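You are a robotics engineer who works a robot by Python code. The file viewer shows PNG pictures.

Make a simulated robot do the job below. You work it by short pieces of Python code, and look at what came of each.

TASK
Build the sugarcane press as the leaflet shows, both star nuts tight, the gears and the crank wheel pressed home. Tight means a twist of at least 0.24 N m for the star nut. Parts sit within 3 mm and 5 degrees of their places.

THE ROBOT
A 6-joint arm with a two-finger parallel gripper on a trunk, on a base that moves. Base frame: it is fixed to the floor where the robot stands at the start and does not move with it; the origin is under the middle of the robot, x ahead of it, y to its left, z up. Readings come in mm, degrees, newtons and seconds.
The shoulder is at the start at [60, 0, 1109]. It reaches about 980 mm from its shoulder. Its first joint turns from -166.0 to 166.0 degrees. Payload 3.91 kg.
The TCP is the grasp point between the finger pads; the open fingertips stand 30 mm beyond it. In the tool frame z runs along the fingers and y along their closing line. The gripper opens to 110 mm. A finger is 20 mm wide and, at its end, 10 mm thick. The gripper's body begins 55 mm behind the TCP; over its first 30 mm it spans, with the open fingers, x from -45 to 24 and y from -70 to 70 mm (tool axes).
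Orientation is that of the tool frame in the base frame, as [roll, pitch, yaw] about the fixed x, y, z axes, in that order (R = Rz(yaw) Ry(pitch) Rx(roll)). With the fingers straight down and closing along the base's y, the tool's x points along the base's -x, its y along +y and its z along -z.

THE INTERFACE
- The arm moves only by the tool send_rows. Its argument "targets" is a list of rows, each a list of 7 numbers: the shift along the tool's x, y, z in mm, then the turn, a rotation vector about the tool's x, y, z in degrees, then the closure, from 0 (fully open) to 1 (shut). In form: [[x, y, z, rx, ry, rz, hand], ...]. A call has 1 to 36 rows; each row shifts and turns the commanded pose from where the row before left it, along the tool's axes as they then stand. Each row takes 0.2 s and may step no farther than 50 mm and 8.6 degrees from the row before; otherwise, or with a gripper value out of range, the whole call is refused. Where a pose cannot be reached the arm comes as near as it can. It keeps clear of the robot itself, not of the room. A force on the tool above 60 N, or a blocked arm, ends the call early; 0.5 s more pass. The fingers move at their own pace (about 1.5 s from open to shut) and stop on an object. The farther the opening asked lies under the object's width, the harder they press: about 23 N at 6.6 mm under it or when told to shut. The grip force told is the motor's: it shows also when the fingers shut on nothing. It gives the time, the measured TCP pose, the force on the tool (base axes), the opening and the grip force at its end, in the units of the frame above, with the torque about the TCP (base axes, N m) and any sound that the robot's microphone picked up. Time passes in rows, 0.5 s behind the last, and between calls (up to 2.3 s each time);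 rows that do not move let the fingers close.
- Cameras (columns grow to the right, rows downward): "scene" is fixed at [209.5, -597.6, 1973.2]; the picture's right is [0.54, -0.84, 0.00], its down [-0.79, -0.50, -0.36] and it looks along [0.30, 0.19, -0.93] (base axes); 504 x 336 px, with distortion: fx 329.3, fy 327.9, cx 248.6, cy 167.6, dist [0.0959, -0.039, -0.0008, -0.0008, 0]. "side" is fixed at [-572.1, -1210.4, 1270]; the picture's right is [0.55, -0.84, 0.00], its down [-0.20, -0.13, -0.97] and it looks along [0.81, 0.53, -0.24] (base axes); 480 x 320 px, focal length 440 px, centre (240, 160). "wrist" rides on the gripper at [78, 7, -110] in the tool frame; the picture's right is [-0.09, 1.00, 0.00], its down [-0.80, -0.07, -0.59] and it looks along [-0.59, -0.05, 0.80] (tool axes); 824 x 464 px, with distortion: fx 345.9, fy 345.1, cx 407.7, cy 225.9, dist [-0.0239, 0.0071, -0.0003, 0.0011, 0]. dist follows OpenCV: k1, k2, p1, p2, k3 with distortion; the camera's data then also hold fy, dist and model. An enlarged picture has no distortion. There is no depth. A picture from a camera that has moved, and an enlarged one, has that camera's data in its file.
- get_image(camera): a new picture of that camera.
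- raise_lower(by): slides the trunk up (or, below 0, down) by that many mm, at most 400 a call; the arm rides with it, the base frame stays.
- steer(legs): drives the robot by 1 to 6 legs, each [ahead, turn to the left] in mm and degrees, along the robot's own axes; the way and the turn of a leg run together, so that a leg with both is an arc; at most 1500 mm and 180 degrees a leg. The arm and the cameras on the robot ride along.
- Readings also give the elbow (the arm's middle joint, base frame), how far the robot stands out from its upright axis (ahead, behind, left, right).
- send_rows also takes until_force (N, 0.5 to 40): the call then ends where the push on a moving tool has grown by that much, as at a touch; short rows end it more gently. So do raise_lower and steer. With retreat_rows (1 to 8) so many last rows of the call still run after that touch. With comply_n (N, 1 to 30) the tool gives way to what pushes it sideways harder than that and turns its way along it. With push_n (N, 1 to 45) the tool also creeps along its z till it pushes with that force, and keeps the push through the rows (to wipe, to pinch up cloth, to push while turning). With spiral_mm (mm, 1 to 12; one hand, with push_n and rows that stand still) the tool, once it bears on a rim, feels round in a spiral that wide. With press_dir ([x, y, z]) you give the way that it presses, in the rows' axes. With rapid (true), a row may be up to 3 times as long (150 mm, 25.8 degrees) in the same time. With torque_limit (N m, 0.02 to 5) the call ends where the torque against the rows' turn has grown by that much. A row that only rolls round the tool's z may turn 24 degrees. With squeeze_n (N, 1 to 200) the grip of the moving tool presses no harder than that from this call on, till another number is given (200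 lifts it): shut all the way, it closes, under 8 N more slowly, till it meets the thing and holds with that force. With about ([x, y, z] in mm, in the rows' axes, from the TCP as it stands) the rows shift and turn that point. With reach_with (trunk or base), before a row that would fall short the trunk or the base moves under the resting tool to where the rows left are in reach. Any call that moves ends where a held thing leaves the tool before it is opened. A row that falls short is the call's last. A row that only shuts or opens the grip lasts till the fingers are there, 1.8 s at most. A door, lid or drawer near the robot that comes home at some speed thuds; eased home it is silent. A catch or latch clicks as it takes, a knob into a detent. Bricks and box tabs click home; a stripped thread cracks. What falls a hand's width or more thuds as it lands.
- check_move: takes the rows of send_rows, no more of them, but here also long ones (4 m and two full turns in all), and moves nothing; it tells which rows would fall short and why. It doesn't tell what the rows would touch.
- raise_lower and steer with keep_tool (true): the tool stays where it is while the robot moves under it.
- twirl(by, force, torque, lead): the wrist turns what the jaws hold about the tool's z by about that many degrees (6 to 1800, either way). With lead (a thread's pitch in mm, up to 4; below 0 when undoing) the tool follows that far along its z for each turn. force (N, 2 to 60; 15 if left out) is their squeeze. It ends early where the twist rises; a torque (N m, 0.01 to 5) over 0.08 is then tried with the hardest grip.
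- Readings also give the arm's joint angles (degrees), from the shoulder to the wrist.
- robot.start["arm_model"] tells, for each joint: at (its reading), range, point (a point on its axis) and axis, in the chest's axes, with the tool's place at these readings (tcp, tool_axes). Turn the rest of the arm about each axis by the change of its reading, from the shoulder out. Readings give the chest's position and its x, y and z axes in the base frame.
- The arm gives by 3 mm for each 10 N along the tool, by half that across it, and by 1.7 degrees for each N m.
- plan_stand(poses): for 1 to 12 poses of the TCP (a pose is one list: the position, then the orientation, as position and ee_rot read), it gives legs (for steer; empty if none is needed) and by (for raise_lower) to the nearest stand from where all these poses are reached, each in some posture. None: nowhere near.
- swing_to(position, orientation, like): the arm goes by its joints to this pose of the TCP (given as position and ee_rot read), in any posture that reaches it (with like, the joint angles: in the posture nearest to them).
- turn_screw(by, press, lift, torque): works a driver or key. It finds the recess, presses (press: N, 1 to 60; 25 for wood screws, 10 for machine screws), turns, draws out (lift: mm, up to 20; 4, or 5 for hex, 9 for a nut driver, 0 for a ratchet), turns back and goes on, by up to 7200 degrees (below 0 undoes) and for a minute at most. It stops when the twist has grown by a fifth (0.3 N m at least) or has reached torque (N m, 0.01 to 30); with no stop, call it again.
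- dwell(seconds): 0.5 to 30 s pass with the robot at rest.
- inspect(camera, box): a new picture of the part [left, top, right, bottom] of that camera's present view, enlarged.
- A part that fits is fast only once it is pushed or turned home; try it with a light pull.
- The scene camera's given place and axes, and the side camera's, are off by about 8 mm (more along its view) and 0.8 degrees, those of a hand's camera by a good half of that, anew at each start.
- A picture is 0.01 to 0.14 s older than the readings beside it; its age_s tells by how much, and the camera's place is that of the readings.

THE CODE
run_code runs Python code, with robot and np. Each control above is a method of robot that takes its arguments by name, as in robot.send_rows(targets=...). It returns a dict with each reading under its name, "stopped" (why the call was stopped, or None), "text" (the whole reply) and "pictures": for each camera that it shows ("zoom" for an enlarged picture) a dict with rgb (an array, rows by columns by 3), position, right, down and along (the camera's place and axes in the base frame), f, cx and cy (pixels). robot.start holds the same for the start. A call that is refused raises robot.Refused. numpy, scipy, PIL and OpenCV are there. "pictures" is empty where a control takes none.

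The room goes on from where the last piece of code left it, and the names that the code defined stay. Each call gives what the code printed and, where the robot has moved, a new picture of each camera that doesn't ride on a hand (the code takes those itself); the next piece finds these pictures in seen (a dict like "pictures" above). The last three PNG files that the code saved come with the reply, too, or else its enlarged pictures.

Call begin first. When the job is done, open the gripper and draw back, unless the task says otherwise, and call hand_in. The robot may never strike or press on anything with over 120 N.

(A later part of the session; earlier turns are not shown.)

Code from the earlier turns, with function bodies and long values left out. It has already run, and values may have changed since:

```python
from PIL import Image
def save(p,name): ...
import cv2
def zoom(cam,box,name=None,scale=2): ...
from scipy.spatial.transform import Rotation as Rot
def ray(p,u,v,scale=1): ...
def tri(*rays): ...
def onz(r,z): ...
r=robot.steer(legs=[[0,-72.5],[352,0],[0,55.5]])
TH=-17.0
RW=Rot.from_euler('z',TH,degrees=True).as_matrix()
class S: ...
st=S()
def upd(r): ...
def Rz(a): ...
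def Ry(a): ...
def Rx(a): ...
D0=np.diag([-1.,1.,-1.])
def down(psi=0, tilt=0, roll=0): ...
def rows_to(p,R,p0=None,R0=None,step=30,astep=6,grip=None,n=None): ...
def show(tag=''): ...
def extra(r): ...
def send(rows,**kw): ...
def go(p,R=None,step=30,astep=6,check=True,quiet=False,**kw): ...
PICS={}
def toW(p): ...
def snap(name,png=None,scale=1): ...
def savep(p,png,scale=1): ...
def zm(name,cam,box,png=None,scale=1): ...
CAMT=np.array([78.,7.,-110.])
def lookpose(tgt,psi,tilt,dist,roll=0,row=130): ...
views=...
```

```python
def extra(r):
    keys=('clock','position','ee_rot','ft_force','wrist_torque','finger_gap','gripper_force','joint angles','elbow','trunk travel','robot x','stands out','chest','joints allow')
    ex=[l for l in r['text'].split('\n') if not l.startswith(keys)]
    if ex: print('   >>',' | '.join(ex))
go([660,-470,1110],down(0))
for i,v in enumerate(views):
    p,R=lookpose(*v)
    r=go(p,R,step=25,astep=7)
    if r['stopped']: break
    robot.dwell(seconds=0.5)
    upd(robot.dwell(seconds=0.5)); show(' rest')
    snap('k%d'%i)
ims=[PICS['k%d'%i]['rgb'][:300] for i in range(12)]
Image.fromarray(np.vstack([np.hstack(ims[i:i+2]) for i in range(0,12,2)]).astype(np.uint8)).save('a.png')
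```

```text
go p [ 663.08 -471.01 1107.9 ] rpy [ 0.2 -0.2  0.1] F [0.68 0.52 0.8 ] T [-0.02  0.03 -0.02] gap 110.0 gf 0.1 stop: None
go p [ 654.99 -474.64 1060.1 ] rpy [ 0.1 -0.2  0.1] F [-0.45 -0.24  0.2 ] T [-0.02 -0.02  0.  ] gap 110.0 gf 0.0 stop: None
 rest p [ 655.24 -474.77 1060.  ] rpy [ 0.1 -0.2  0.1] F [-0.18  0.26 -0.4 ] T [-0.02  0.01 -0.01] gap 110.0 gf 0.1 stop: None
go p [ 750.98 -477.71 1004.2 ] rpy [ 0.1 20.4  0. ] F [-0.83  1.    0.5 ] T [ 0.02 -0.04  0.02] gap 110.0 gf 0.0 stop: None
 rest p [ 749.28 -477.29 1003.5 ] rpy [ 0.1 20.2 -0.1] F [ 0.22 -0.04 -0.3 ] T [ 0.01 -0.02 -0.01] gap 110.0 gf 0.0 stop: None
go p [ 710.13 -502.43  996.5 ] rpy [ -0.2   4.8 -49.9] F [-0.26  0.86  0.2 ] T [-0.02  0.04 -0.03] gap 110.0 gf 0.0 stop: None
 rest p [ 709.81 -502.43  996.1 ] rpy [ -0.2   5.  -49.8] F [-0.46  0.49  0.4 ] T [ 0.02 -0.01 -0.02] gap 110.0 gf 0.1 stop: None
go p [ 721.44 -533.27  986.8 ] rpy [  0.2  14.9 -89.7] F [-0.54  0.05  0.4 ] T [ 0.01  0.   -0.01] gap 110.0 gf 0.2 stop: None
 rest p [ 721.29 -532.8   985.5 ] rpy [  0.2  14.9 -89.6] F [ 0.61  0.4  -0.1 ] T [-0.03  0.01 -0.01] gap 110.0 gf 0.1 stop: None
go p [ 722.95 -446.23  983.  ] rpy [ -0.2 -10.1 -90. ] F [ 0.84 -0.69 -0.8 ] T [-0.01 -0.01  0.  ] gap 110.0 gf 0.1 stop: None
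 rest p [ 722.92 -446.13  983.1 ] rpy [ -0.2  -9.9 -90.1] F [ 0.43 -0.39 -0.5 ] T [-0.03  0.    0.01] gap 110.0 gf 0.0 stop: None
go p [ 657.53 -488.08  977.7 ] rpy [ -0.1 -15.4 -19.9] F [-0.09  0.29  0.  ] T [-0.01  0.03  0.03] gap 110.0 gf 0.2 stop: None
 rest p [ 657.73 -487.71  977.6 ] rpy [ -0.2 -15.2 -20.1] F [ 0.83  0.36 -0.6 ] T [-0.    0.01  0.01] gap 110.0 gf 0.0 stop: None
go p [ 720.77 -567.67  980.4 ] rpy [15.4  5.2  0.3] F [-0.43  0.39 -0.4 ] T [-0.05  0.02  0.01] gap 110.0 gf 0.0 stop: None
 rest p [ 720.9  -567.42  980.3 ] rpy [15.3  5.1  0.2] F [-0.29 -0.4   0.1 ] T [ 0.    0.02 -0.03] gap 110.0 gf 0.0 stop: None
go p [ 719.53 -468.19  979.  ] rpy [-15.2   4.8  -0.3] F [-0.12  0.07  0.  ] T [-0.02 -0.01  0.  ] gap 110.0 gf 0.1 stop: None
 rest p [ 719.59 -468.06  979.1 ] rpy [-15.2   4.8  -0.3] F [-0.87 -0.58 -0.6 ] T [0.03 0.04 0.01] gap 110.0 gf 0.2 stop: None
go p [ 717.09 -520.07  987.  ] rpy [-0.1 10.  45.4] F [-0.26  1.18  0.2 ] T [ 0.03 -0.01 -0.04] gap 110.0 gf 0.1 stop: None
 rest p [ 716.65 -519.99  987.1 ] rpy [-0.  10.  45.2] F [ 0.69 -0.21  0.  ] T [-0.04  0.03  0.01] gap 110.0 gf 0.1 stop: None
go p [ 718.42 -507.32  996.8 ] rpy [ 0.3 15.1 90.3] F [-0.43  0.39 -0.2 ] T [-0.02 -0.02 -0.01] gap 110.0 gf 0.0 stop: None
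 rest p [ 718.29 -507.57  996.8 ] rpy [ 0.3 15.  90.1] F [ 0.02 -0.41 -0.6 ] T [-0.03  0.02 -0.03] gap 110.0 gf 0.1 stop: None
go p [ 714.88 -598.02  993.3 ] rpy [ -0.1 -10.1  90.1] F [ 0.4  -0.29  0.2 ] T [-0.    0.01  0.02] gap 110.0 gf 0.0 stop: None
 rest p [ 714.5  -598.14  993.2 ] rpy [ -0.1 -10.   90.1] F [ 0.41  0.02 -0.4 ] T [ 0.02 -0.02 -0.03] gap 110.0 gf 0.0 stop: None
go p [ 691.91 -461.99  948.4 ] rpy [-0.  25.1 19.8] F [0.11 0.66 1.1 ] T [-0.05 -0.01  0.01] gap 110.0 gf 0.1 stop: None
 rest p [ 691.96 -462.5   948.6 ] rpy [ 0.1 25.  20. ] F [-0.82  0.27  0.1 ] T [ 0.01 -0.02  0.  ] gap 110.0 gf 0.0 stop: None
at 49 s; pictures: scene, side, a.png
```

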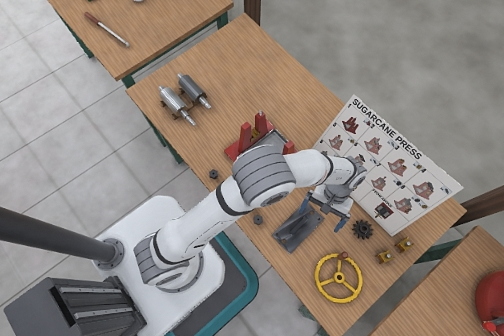

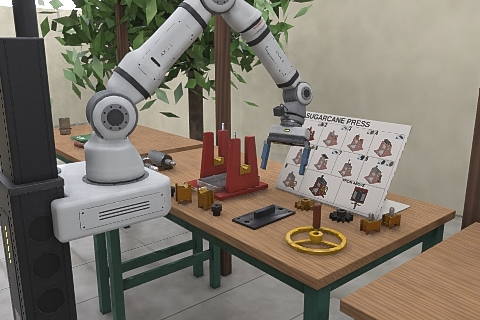

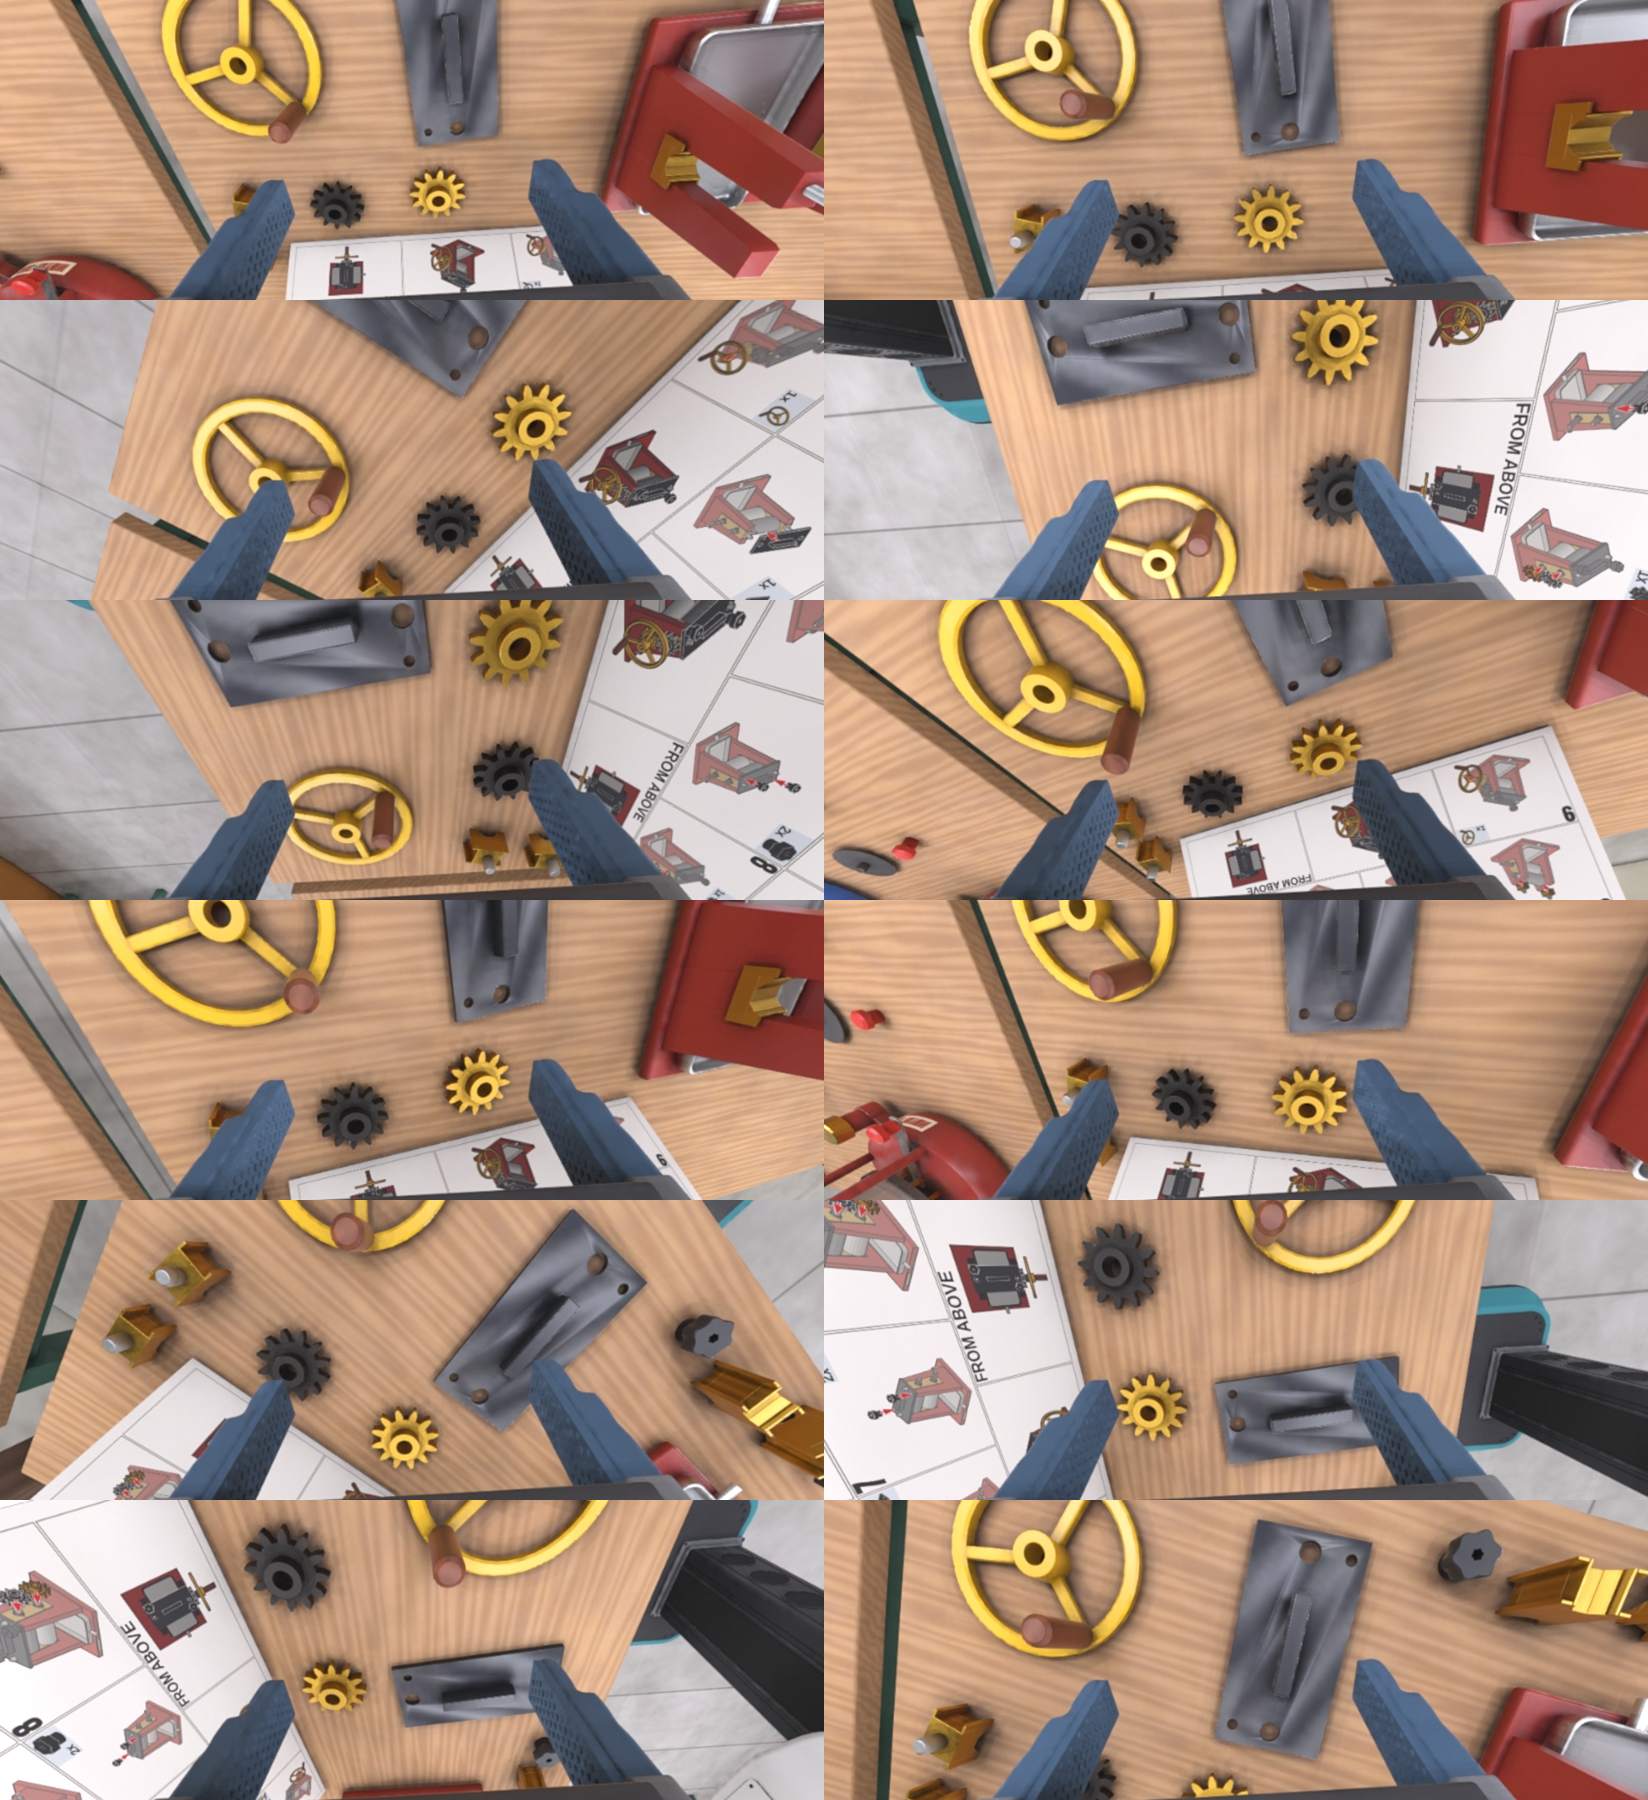

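```python
from scipy.optimize import least_squares
def camR(p): 
    M=np.column_stack([p['right'],p['down'],p['along']]); U,_,Vt=np.linalg.svd(M); return U@Vt
def proj0(p,X):
    X=np.atleast_2d(np.array(X,float)); c=(X-p['position'])@camR(p)
    x=c[:,0]/c[:,2]; y=c[:,1]/c[:,2]
    if p.get('dist') is not None:
        k1,k2,p1,p2,k3=p['dist']; r2=x*x+y*y; rad=1+k1*r2+k2*r2*r2+k3*r2**3
        x,y=x*rad+2*p1*x*y+p2*(r2+2*x*x), y*rad+p1*(r2+2*y*y)+2*p2*x*y
    return np.column_stack([p['f']*x+p['cx'],p.get('fy',p['f'])*y+p['cy']])
def norm_pts(p,uv):
    uv=np.atleast_2d(np.array(uv,float)); K=np.array([[p['f'],0,p['cx']],[0,p.get('fy',p['f']),p['cy']],[0,0,1]])
    d=np.array(p['dist'],float) if p.get('dist') is not None else np.zeros(5)
    xy=cv2.undistortPoints(uv[:,None,:],K,d)[:,0]
    v=np.column_stack([xy,np.ones(len(xy))]); return v/np.linalg.norm(v,axis=1,keepdims=True)
def warp(p,o,a,b,na,nb,res):
    ii,jj=np.meshgrid(np.arange(na),np.arange(nb))
    X=np.array(o,float)+res*(ii.reshape(-1,1)*np.array(a,float)+jj.reshape(-1,1)*np.array(b,float))
    uv=proj0(p,X).astype(np.float32).reshape(nb,na,2)
    return cv2.remap(np.asarray(p['rgb']).astype(np.uint8),uv[...,0],uv[...,1],cv2.INTER_CUBIC),uv
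mask=np.full((464,824),255,np.uint8)
cv2.fillPoly(mask,[np.array([(0,464),(125,300),(165,290),(215,215),(262,172),(292,172),(302,215),(265,295),(562,275),(522,200),(525,152),(562,152),(612,195),(665,268),(705,290),(824,464)])],0)
mask[:4]=0; mask[:,:4]=0; mask[:,-4:]=0
sift=cv2.SIFT_create(contrastThreshold=0.02)
names=['k%d'%i for i in range(12)]
lb=np.array([134,0,266.]); lb/=np.linalg.norm(lb)
planes=[((500,-800,797),(1,0,0),(0,1,0),700,900,0.6),((880,-720,795),lb,(0,1,0),500,800,0.6)]
feat={}
for n in names:
    p=PICS[n]; feat[n]=[]
    for pl in planes:
        im,uv=warp(p,*pl); m=cv2.remap(mask,uv[...,0],uv[...,1],cv2.INTER_NEAREST); m=cv2.erode(m,np.ones((9,9),np.uint8))
        kp,de=sift.detectAndCompute(cv2.cvtColor(im,cv2.COLOR_RGB2GRAY),m)
        if not kp: feat[n].append(None); continue
        xy=np.array([k.pt for k in kp])-0.25
        X=np.array(pl[0],float)+pl[5]*(xy[:,:1]*np.array(pl[1])+xy[:,1:]*np.array(pl[2]))
        feat[n].append((xy,proj0(p,X),de))
M=[]; bf=cv2.BFMatcher()
for i in range(12):
  for j in range(i+1,12):
    for k in range(2):
        a,b=feat[names[i]][k],feat[names[j]][k]
        if a is None or b is None or len(a[0])<3 or len(b[0])<3: continue
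        for m1,m2 in bf.knnMatch(a[2],b[2],k=2):
            if m1.distance<0.7*m2.distance and np.linalg.norm(a[0][m1.queryIdx]-b[0][m1.trainIdx])<45:
                M.append((i,j,*a[1][m1.queryIdx],*b[1][m1.trainIdx],k))
M=np.array(M); print(len(M),(M[:,6]==0).sum())
I=M[:,0].astype(int); J=M[:,1].astype(int)
va=norm_pts(PICS['k0'],M[:,2:4]); vb=norm_pts(PICS['k0'],M[:,4:6])
C0=np.array([PICS[n]['position'] for n in names]); RC0=np.array([camR(PICS[n]) for n in names])
def poses(x):
    dR=Rot.from_rotvec(np.radians(x[3:6])).as_matrix(); pv=x[6:].reshape(-1,6)
    C=C0+RC0@x[:3]+pv[:,:3]; RC=Rot.from_rotvec(np.radians(pv[:,3:])).as_matrix()@RC0@dR
    return C,RC
def resid(x,full=False):
    C,RC=poses(x)
    da=np.einsum('nij,nj->ni',RC[I],va); db=np.einsum('nij,nj->ni',RC[J],vb)
    B=C[J]-C[I]; e=np.einsum('ni,ni->n',B,np.cross(da,db))
    w=np.sqrt((np.cross(B,da)**2).sum(1)+(np.cross(B,db)**2).sum(1))
    e=e/w*345
    if full: return e
    pv=x[6:].reshape(-1,6)
    e=np.sign(e)*np.sqrt(np.log1p((e/0.5)**2))
    return np.concatenate([e*0.7,(pv[:,:3]/0.4).ravel(),(pv[:,3:]/0.08).ravel()])
x0=np.zeros(6+72); print('before',np.median(abs(resid(x0,True))))
sol=least_squares(resid,x0); print('after',np.median(abs(resid(sol.x,True))),sol.x[:6]); print(sol.x[6:].reshape(-1,6))
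print('sd',np.sqrt(np.diag(np.linalg.inv(sol.jac.T@sol.jac)))[:6])
```

```text
4012 2213
before 0.7277921126992186
after 0.14863240124057933 [ 1.37 -2.58 -2.3  -0.21 -0.24 -0.18]
[[-0.18 -0.22 -0.29 -0.02  0.12  0.01]
 [-0.01  0.29  0.08  0.08  0.01  0.  ]
 [ 0.2   0.12  0.51 -0.06 -0.12  0.04]
 [-0.19  0.1  -0.03  0.03  0.    0.  ]
 [-0.18 -0.21  0.22 -0.05  0.02 -0.11]
 [ 0.01  0.2  -0.21  0.03  0.06  0.04]
 [ 0.16 -0.29 -0.17 -0.07 -0.    0.01]
 [ 0.22 -0.07 -0.4   0.01 -0.    0.03]
 [ 0.04 -0.17  0.67 -0.06 -0.1  -0.02]
 [-0.15 -0.19 -0.1  -0.05  0.03 -0.02]
 [ 0.13  0.14 -0.36  0.04  0.02 -0.05]
 [-0.03  0.3   0.06  0.07  0.01  0.03]]
sd [0.38 0.59 1.4  0.05 0.09 0.14]
at 49 s; pictures: none, as the robot has not moved
```

```python
HE=sol.x[:6].copy()
def cal(p):
    if p.get('cam','wrist')!='wrist': 
        return calfix(p)
    q=dict(p); R0=camR(p); R1=R0@Rot.from_rotvec(np.radians(HE[3:])).as_matrix()
    q['position']=p['position']+R0@HE[:3]; q['right'],q['down'],q['along']=R1.T
    return q
def calfix(p): return p
def P(n): return cal(PICS[n]) if isinstance(n,str) else cal(n)
def rayn(n,u,v,scale=1):
    p=P(n); u=(u+0.5)/scale-0.5; v=(v+0.5)/scale-0.5
    return np.array(p['position']), camR(p)@norm_pts(p,[u,v])[0]
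def proj(n,X,scale=1): return (proj0(P(n),X)+0.5)*scale-0.5
def draw(n,pts=(),lines=(),png='a.png',scale=1,col=(0,255,0),crop=None):
    p=PICS[n]; im=np.asarray(p['rgb']).astype(np.uint8).copy()
    if scale!=1: im=cv2.resize(im,None,fx=scale,fy=scale,interpolation=cv2.INTER_CUBIC)
    for X in pts:
        u,v=proj(n,X,scale)[0]; cv2.drawMarker(im,(int(round(u)),int(round(v))),col,cv2.MARKER_CROSS,9,1)
    for L in lines:
        uv=proj(n,L,scale); cv2.polylines(im,[np.round(uv*16).astype(np.int32)],False,col,1,cv2.LINE_AA,4)
    if crop: im=im[crop[1]:crop[3],crop[0]:crop[2]]
    if png: Image.fromarray(im).save(png)
    return im
# nominal camera in the tool frame
print(np.mean([PICS[n]['R'].T@(PICS[n]['position']-PICS[n]['tcp']) for n in names],0), np.std([PICS[n]['R'].T@(PICS[n]['position']-PICS[n]['tcp']) for n in names],0))
print(np.mean([PICS[n]['R'].T@(P(n)['position']-PICS[n]['tcp']) for n in names],0))
for nm,box,png in [('fl',[220,160,330,240],'a.png'),('fr',[500,140,610,220],'b.png')]:
    zm(nm,'wrist',box)
    L=[]
    for s in (-1,1):
        L.append(np.array([[10,55*s,30],[10,65*s,30],[-10,65*s,30],[-10,55*s,30],[10,55*s,30],[10,55*s,-20]])@st.R.T+st.p)
        L.append(np.array([[-10,55*s,30],[-10,55*s,-20]])@st.R.T+st.p)
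    draw(nm,lines=L,png=png)
```

```text
[  77.58    6.53 -109.25] [0.8  0.86 0.85]
[  80.9     8.19 -109.57]
at 49 s; pictures: a.png, b.png
```

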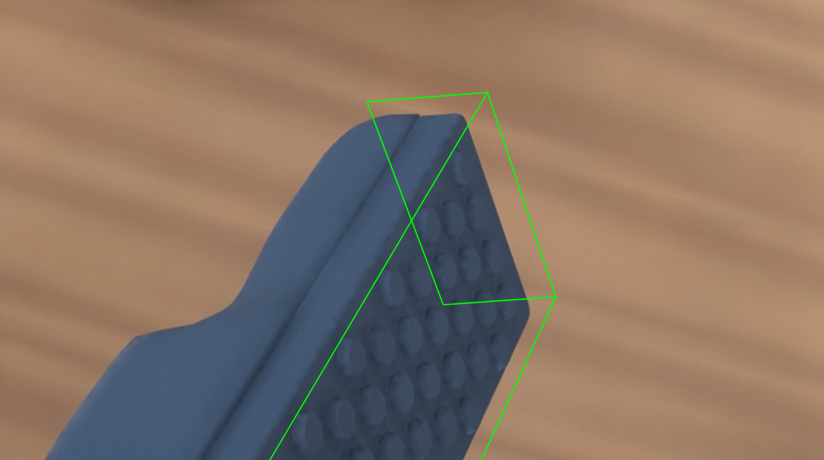

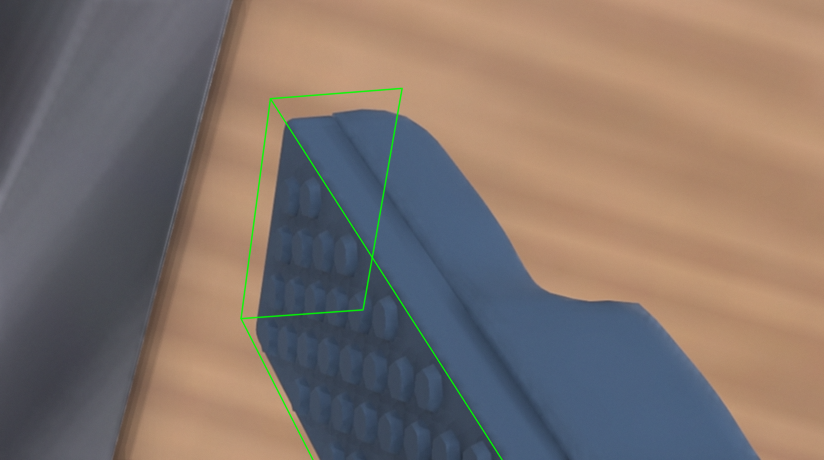

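```python
for n in names+['fl','fr']:
    p=PICS[n]; print(n,p['R'].T@(p['position']-p['tcp']), Rot.from_matrix(p['R'].T@camR(p)).as_euler('xyz',degrees=True))
Cs,RCs=poses(sol.x)
print('solved')
for i,n in enumerate(names):
    p=PICS[n]; print(n,p['R'].T@(Cs[i]-p['tcp']), Rot.from_matrix(p['R'].T@RCs[i]).as_euler('xyz',degrees=True))
for i in range(4):
    upd(robot.dwell(seconds=0.5)); p=snap('t'); print(st.p,p['position'],p['R'].T@(p['position']-p['tcp']), Rot.from_matrix(p['R'].T@camR(p)).as_euler('xyz',degrees=True))
```

```text
k0 [  77.16    7.05 -109.46] [-36.41  -0.16  95.06]
k1 [  76.99    6.47 -108.8 ] [-36.52  -0.26  94.92]
k2 [  78.39    5.35 -107.8 ] [-36.52   0.05  95.06]
k3 [  76.24    7.12 -110.28] [-36.49  -0.05  95.04]
k4 [  76.68    7.32 -109.34] [-36.52  -0.02  94.84]
k5 [  77.41    4.9  -109.55] [-36.49   0.06  94.98]
k6 [  78.27    7.64 -109.01] [-36.6    0.05  95.11]
k7 [  78.42    5.66 -109.62] [-36.49   0.15  95.07]
k8 [  78.86    7.01 -107.54] [-36.49   0.06  95.01]
k9 [  76.76    7.56 -109.43] [-36.45  -0.02  95.07]
k10 [  78.08    6.3  -109.64] [-36.31   0.    94.97]
k11 [  77.76    5.94 -110.59] [-36.48  -0.01  95.09]
fl [  77.76    5.94 -110.59] [-36.48  -0.01  95.09]
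fr [  77.76    5.94 -110.59] [-36.48  -0.01  95.09]
solved
k0 [  80.66    8.49 -109.49] [-36.5   -0.49  95.05]
k1 [  80.34    8.43 -109.18] [-36.71  -0.48  94.89]
k2 [  81.71    7.25 -108.63] [-36.85  -0.19  95.02]
k3 [  79.64    8.6  -110.55] [-36.67  -0.35  95.04]
k4 [  79.75    8.79 -109.84] [-36.79  -0.35  94.94]
k5 [  80.84    6.76 -109.68] [-36.63  -0.22  94.94]
k6 [  81.41    8.99 -109.26] [-36.81  -0.32  95.11]
k7 [  81.47    7.37 -109.56] [-36.7   -0.14  95.04]
k8 [  82.38    8.53 -108.5 ] [-36.74  -0.34  95.04]
k9 [  80.23    9.38 -109.6 ] [-36.6   -0.28  95.07]
k10 [  81.31    7.84 -109.59] [-36.55  -0.28  95.03]
k11 [  81.02    7.91 -111.  ] [-36.7   -0.26  95.03]
[ 691.96 -462.5   948.6 ] [ 667.69 -465.21 1081.7 ] [  77.76    5.94 -110.59] [-36.48  -0.01  95.09]
[ 691.96 -462.5   948.6 ] [ 667.69 -465.21 1081.7 ] [  77.76    5.94 -110.59] [-36.48  -0.01  95.09]
[ 691.96 -462.5   948.6 ] [ 667.69 -465.21 1081.7 ] [  77.76    5.94 -110.59] [-36.48  -0.01  95.09]
[ 691.96 -462.5   948.6 ] [ 667.69 -465.21 1081.7 ] [  77.76    5.94 -110.59] [-36.48  -0.01  95.09]
at 51 s; pictures: scene, side
```

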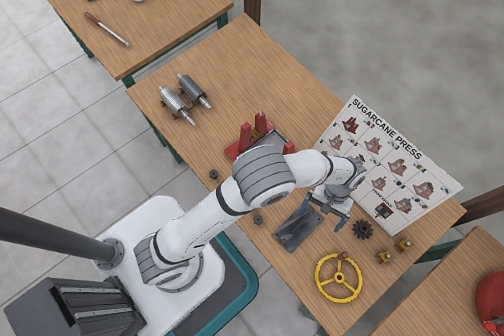

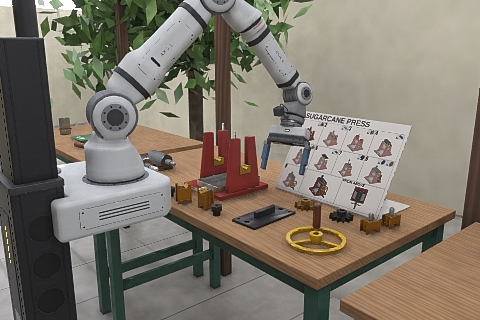

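```python
CAMN=np.array([77.7,6.7,-109.6])
RCN=Rot.from_matrix([PICS[n]['R'].T@camR(PICS[n]) for n in names]).mean().as_matrix()
def fuse(p):
    Rt=camR(p)@RCN.T
    Rm=Rot.from_matrix([Rt,RW.T@Rot.from_euler('xyz',st.last['ee_rot'],degrees=True).as_matrix()]).mean([0.6,0.4]).as_matrix()
    pt=p['position']-Rm@CAMN
    st.p=0.8*pt+0.2*(RW.T@np.array(st.last['position'],float)); st.R=Rm
def snap(name='t',png=None,scale=1):
    r=robot.get_image(camera='wrist'); p=toW(r['pictures']['wrist']); fuse(p); p['tcp']=st.p.copy(); p['R']=st.R.copy(); PICS[name]=p
    if png: savep(p,png,scale)
    return p
def rest(t=0.5):
    r=upd(robot.dwell(seconds=t)); snap(); return r
def goto(p,R=None,step=30,astep=6,tol=0.6,it=2,quiet=False):
    R=st.R if R is None else R; p=np.array(p,float)
    r=go(p,R,step,astep,quiet=True); rest()
    for k in range(it):
        if r['stopped']: break
        if np.linalg.norm(st.p-p)<tol and np.degrees(Rot.from_matrix(st.R.T@R).magnitude())<0.2: break
        r=go(p,R,quiet=True); rest()
    if r['stopped']: print('STOPPED',r['stopped'])
    if not quiet: show('at')
    return r
def zat(name,X,w=140,png=None,scale=1):
    # enlarged wrist picture round a point of the room
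    u,v=proj(snap(),X)[0]; h=w*464/824
    l=int(np.clip(u-w/2,0,824-w)); t=int(np.clip(v-h/2,0,464-h))
    return zm(name,'wrist',[l,t,l+w,t+h],png,scale)
def mont(ns,cols=2,png='a.png',ims=None):
    ims=[np.asarray(PICS[n]['rgb']).astype(np.uint8) for n in ns] if ims is None else ims
    H=max(i.shape[0] for i in ims); Wd=max(i.shape[1] for i in ims)
    out=np.zeros((H*((len(ims)+cols-1)//cols),Wd*cols,3),np.uint8)
    for k,i in enumerate(ims): out[(k//cols)*H:(k//cols)*H+i.shape[0],(k%cols)*Wd:(k%cols)*Wd+i.shape[1]]=i
    Image.fromarray(out).save(png); print('tile',Wd,H)
go([692,-462,1090],down(0,10))
goto([735,-165,1075],down(0,10),it=0); snap('f0'); zat('f0z',[732,-165,980],w=420,png='a.png',scale=2)
goto([690,-165,1075],down(0,-5),it=0); snap('f1'); zat('f1z',[732,-165,980],w=420,png='b.png',scale=2)
```

```text
go p [ 694.16 -462.87 1092.3 ] rpy [-0.1  9.7 -0.2] F [-0.62  0.33  0.1 ] T [ 0.02  0.02 -0.02] gap 110.0 gf 0.0 stop: None
at p [ 732.54 -163.82 1074.51] rpy [ 0.03 10.15 -0.15] F [-1.33 -0.09  0.2 ] T [0.   0.06 0.03] gap 110.0 gf 0.1 stop: None
at p [ 691.33 -166.26 1074.85] rpy [-0.2  -4.92  0.21] F [ 0.57 -0.14  0.9 ] T [0.   0.   0.02] gap 110.0 gf 0.0 stop: None
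at 57 s; pictures: scene, side, a.png, b.png
```

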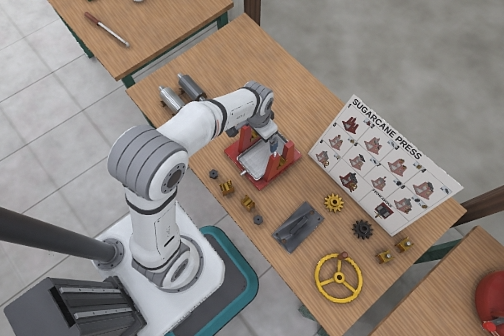

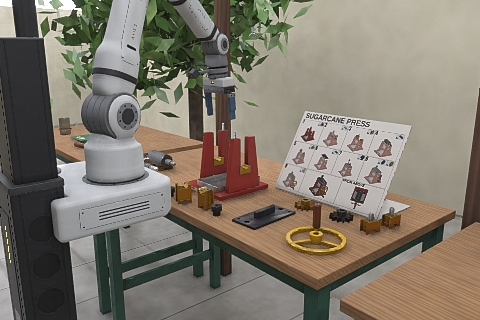

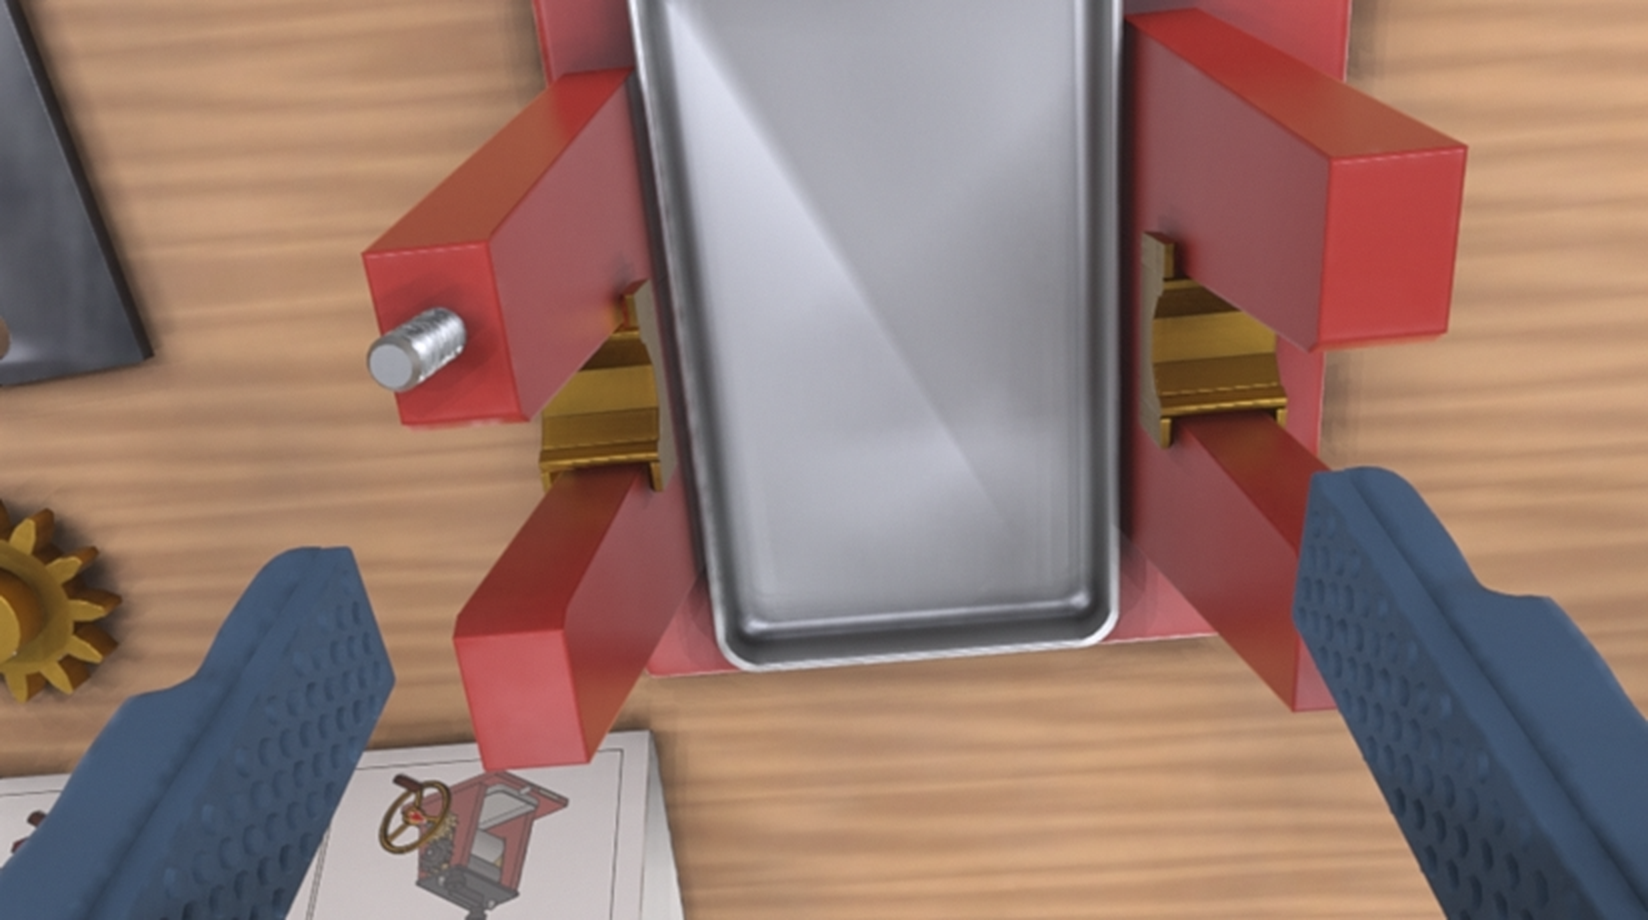

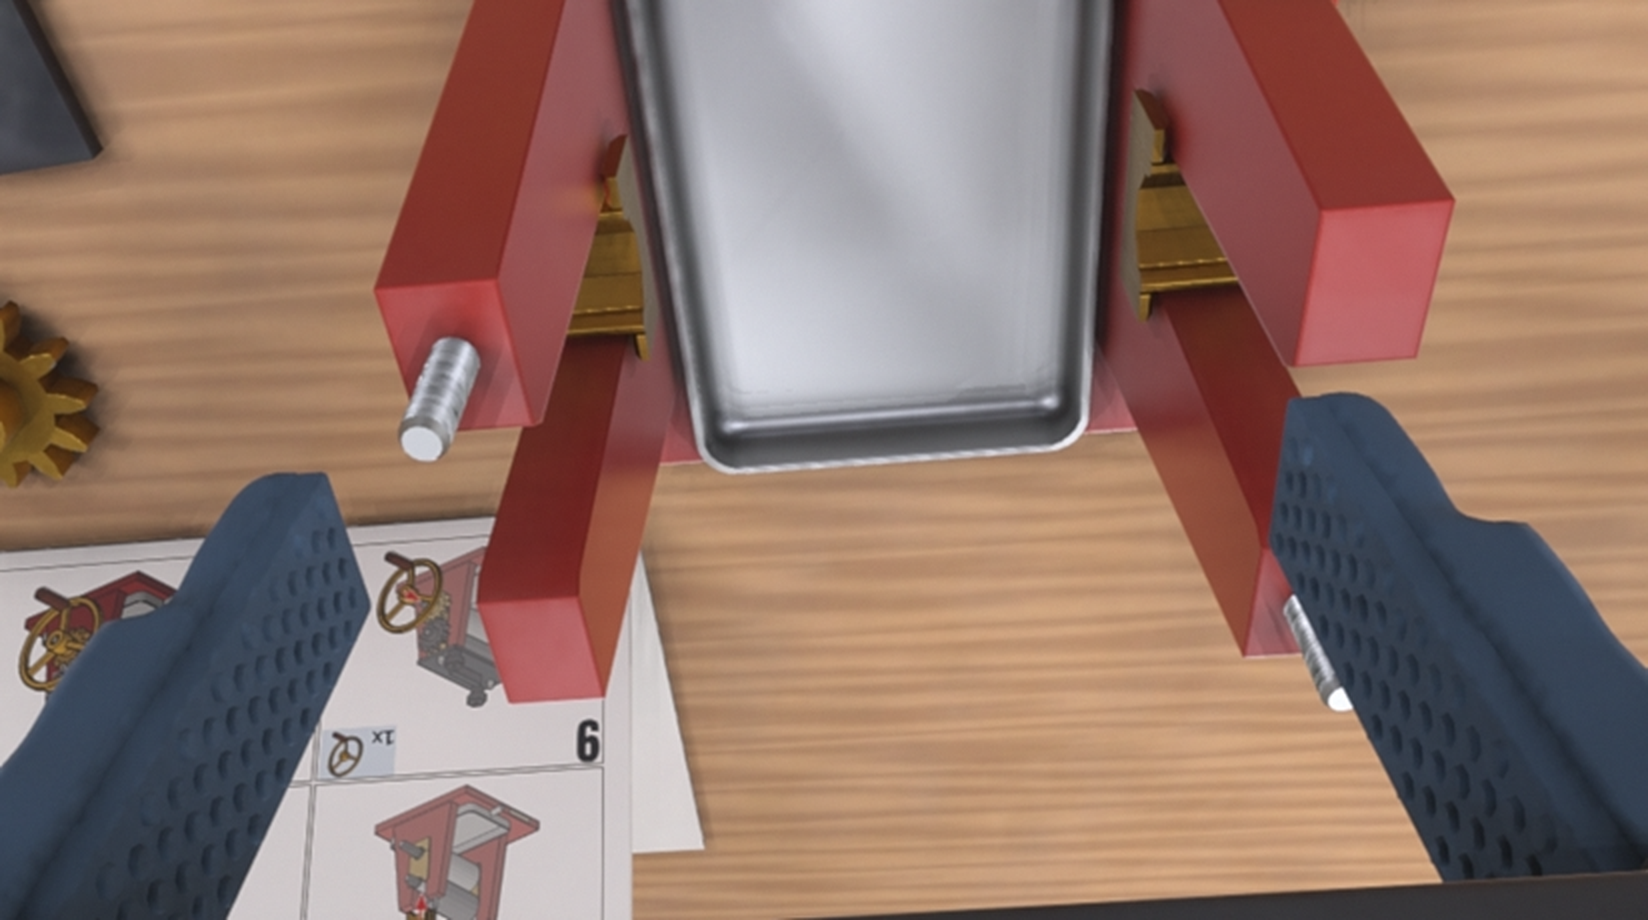

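```python
goto([732,-290,1070],down(90,-15),it=0); snap('f2'); zat('f2z',[732,-232,960],w=420,png='a.png',scale=2)
goto([732,-165,1085],down(0,0),it=0)
goto([732,-40,1070],down(-90,-15),it=0); snap('f3'); zat('f3z',[732,-100,960],w=420,png='b.png',scale=2)
```

```text
at p [ 730.99 -290.23 1069.19] rpy [ -0.2  -15.49  90.01] F [ 0.1  -1.01  0.6 ] T [ 0.   -0.01  0.  ] gap 110.0 gf 0.0 stop: None
at p [ 733.03 -164.28 1083.96] rpy [-0.08  0.17  0.04] F [ 0.94 -0.34 -0.1 ] T [-0.03  0.02  0.02] gap 110.0 gf 0.1 stop: None
at p [ 730.91  -39.68 1070.6 ] rpy [  0.37 -15.13 -90.23] F [-0.4   0.29  0.1 ] T [-0.03  0.01  0.  ] gap 110.0 gf 0.0 stop: None
at 70 s; pictures: scene, side, a.png, b.png
```

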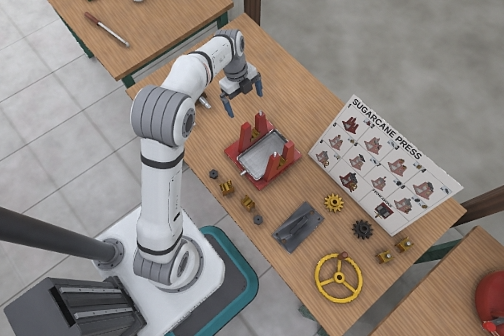

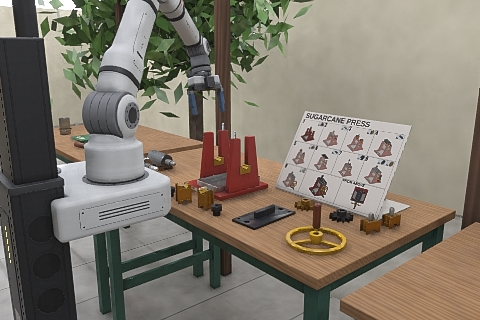

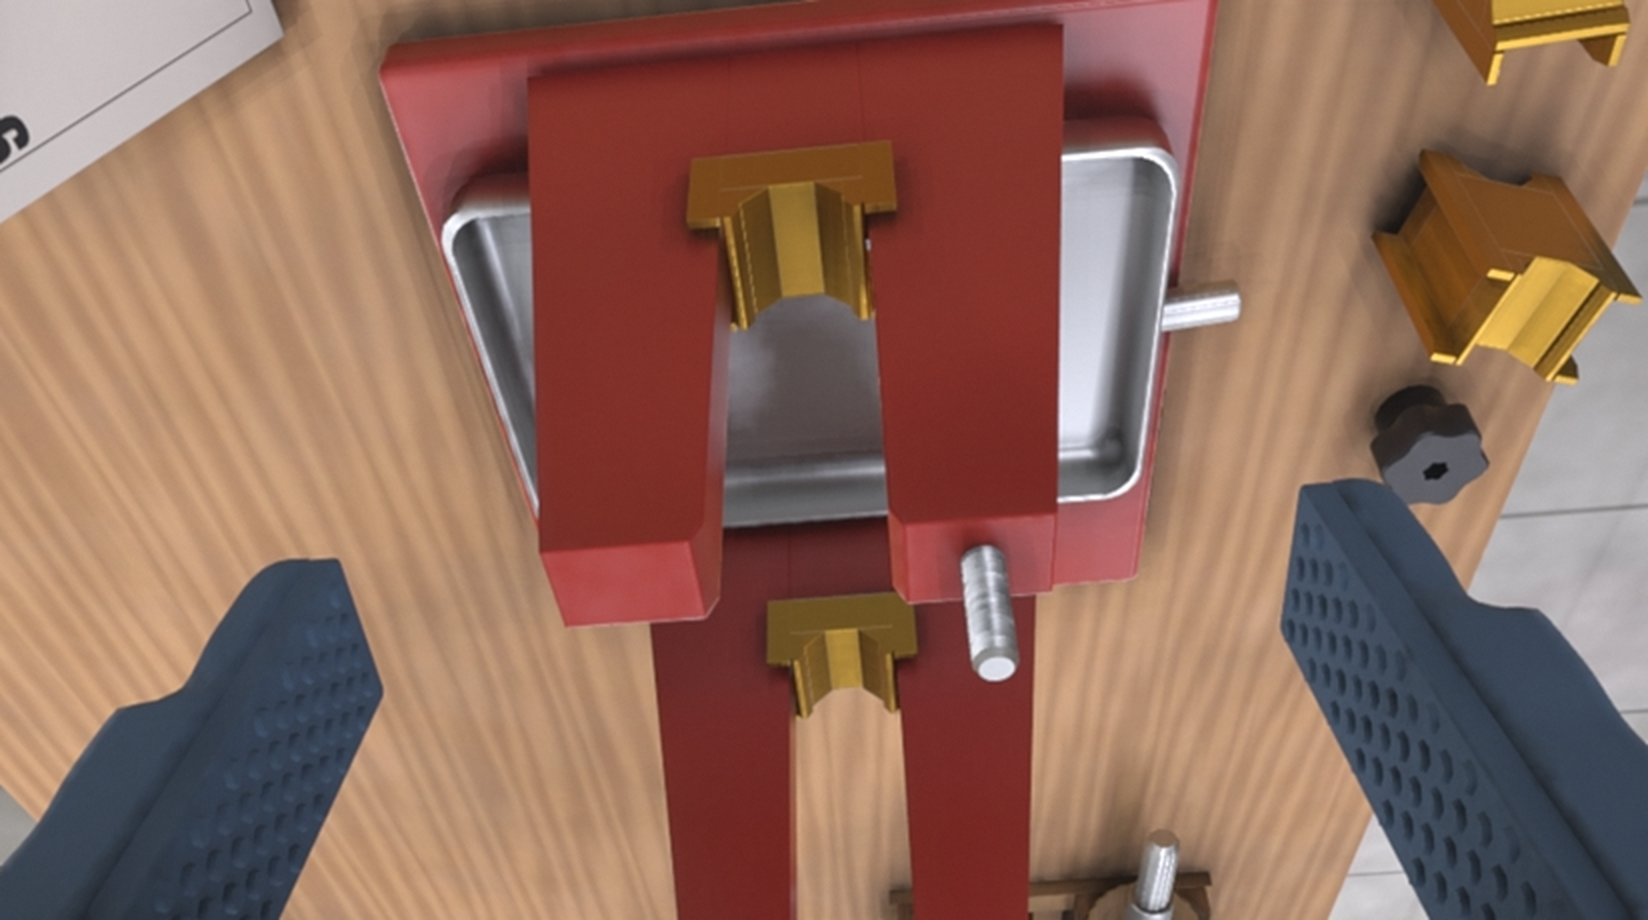

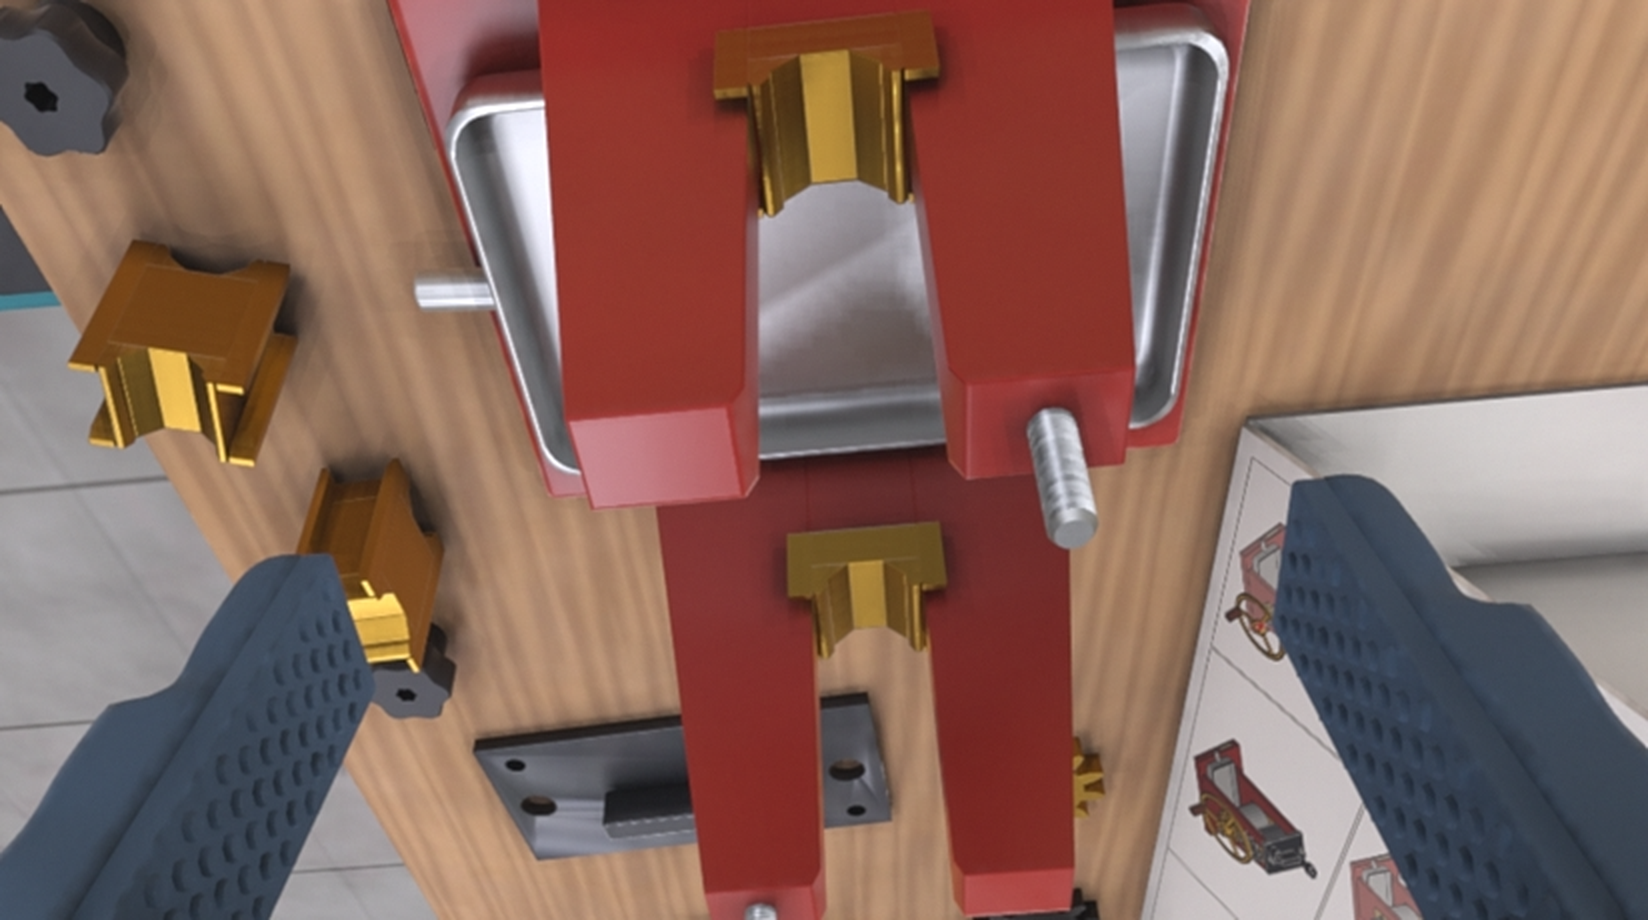

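```python
def T(**kw):
    return tri(*[rayn(n,*uv,2) for n,uv in kw.items()])
obs={
'NR uo vo':dict(f0z=(363,254),f1z=(376,291),f2z=(1055,514)),
'NR uo vi':dict(f0z=(488,242),f1z=(497,280),f2z=(1052,591)),
'NR ui vi':dict(f0z=(522,418),f1z=(534,424),f2z=(910,602)),
'NR ui vo':dict(f0z=(402,425),f2z=(904,524)),
'FR ui vo':dict(f0z=(455,636),f1z=(479,603),f2z=(690,542)),
'FR ui vi':dict(f0z=(564,629),f1z=(578,597),f2z=(705,618),f3z=(962,875)),
'FR uo vi':dict(f0z=(588,763),f1z=(604,696),f2z=(566,626),f3z=(1073,868)),
'FR uo vo':dict(f0z=(485,769),f1z=(509,702),f2z=(541,551)),
'NL uo vi':dict(f0z=(1332,158),f1z=(1322,210),f3z=(592,508)),
'NL uo vo':dict(f0z=(1466,146),f1z=(1453,200),f3z=(568,422)),
'NL ui vo':dict(f0z=(1446,332),f1z=(1416,357),f3z=(728,405)),
'NL ui vi':dict(f0z=(1319,343),f1z=(1295,365),f3z=(745,496)),
'FL uo vi':dict(f0z=(1295,710),f1z=(1244,656),f3z=(1125,463)),
'studNR':dict(f0z=(392,366),f1z=(423,443),f2z=(996,667)),
'studFL':dict(f1z=(1342,699),f3z=(1072,528)),
'seatR in far':dict(f2z=(779,297),f3z=(883,560)),
'seatR in near':dict(f2z=(824,293),f3z=(847,562)),
'seatR out far':dict(f2z=(769,184),f3z=(887,627)),
'seatR out near':dict(f2z=(814,181),f3z=(853,629)),
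'seatL in far':dict(f2z=(826,630),f3z=(857,180)),
'seatL in near':dict(f2z=(858,629),f3z=(810,183)),
'seatL out far':dict(f2z=(831,689),f3z=(848,50)),
'seatL out near':dict(f2z=(861,687),f3z=(801,53)),
}
PT={}
for k,o in obs.items():
    X,e=T(**o); PT[k]=X; print(k,X,e)
zt=np.mean([PT[k][2] for k in PT if k[0] in 'NF'])
for uv in [(966,383),(1133,371),(967,478)]: print(onz(rayn('f3z',*uv,2),zt))
```

```text
NR uo vo [ 692.43 -234.57  980.59] [0.25, 0.35, 0.18]
NR uo vi [ 692.16 -214.86  980.43] [0.26, 0.44, 0.44]
NR ui vi [ 719.02 -214.75  980.58] [0.6, 0.21, 0.69]
NR ui vo [ 718.97 -234.67  980.24] [0.18, 0.18]
FR ui vo [ 757.2  -234.09  980.41] [0.3, 0.46, 0.25]
FR ui vi [ 756.79 -214.6   981.09] [0.54, 0.46, 0.66, 0.97]
FR uo vi [ 783.7  -214.85  980.82] [0.47, 0.14, 0.54, 0.68]
FR uo vo [ 784.15 -234.42  980.09] [0.31, 0.33, 0.12]
NL uo vi [691.37 -86.45 981.09] [0.3, 0.29, 0.08]
NL uo vo [691.42 -67.22 981.57] [0.37, 0.11, 0.3]
NL ui vo [718.03 -66.86 981.48] [0.13, 0.22, 0.1]
NL ui vi [718.15 -86.4  981.26] [0.2, 0.16, 0.07]
FL uo vi [782.94 -85.97 981.37] [0.52, 0.36, 0.29]
studNR [ 705.14 -224.71 1006.46] [0.22, 0.36, 0.26]
studFL [ 770.55  -76.71 1006.53] [0.7, 0.7]
seatR in far [ 743.38 -211.05  872.97] [0.53, 0.53]
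seatR in near [ 732.61 -210.91  872.69] [0.41, 0.41]
seatR out far [ 742.89 -240.11  873.09] [0.1, 0.1]
seatR out near [ 732.51 -239.84  873.07] [0.37, 0.37]
seatL in far [742.32 -91.58 872.96] [0.05, 0.05]
seatL in near [732.03 -91.15 873.09] [0.25, 0.25]
seatL out far [742.6  -62.82 872.96] [0.36, 0.36]
seatL out near [732.75 -62.55 872.74] [0.32, 0.32]
[756.27 -67.07 980.85]
[782.79 -67.59 980.85]
[756.52 -86.95 980.85]
at 70 s; pictures: none, as the robot has not moved
```

```python
FC=np.array([737.55,-150.7,0]); FY=0.3
def fr(a,b,z): return FC+Rz(FY)@np.array([a,b,0.])+np.array([0,0,z])
goto([700,100,1060],down(0,0),it=0)
goto([680,240,960],down(0,10),it=0); snap('r0'); zat('r0z',[660,235,840],w=420,png='a.png',scale=2)
goto([600,240,950],down(0,-12),it=0); snap('r1'); zat('r1z',[660,235,840],w=420,png='b.png',scale=2)
goto([660,130,930],down(90,-15),it=0); snap('r2'); zat('r2z',[660,215,840],w=420,png='c.png',scale=2)
```

```text
at p [ 700.19   99.4  1060.08] rpy [0.02 0.35 0.07] F [-1.01 -0.1  -0.1 ] T [-0.02 -0.01  0.01] gap 110.0 gf 0.0 stop: None
at p [680.64 240.54 960.34] rpy [0.01 9.72 0.  ] F [ 0.09 -0.29  0.1 ] T [-0.02  0.    0.  ] gap 110.0 gf 0.0 stop: None
at p [600.41 240.   950.89] rpy [  0.05 -11.75  -0.08] F [0.07 0.12 0.4 ] T [-0.01  0.01  0.  ] gap 110.0 gf 0.2 stop: None
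at p [660.26 129.62 929.17] rpy [ -0.24 -15.31  90.32] F [ 0.4  -0.29  0.3 ] T [-0.02 -0.03 -0.02] gap 110.0 gf 0.1 stop: None
at 82 s; pictures: scene, side, a.png, b.png, c.png
```

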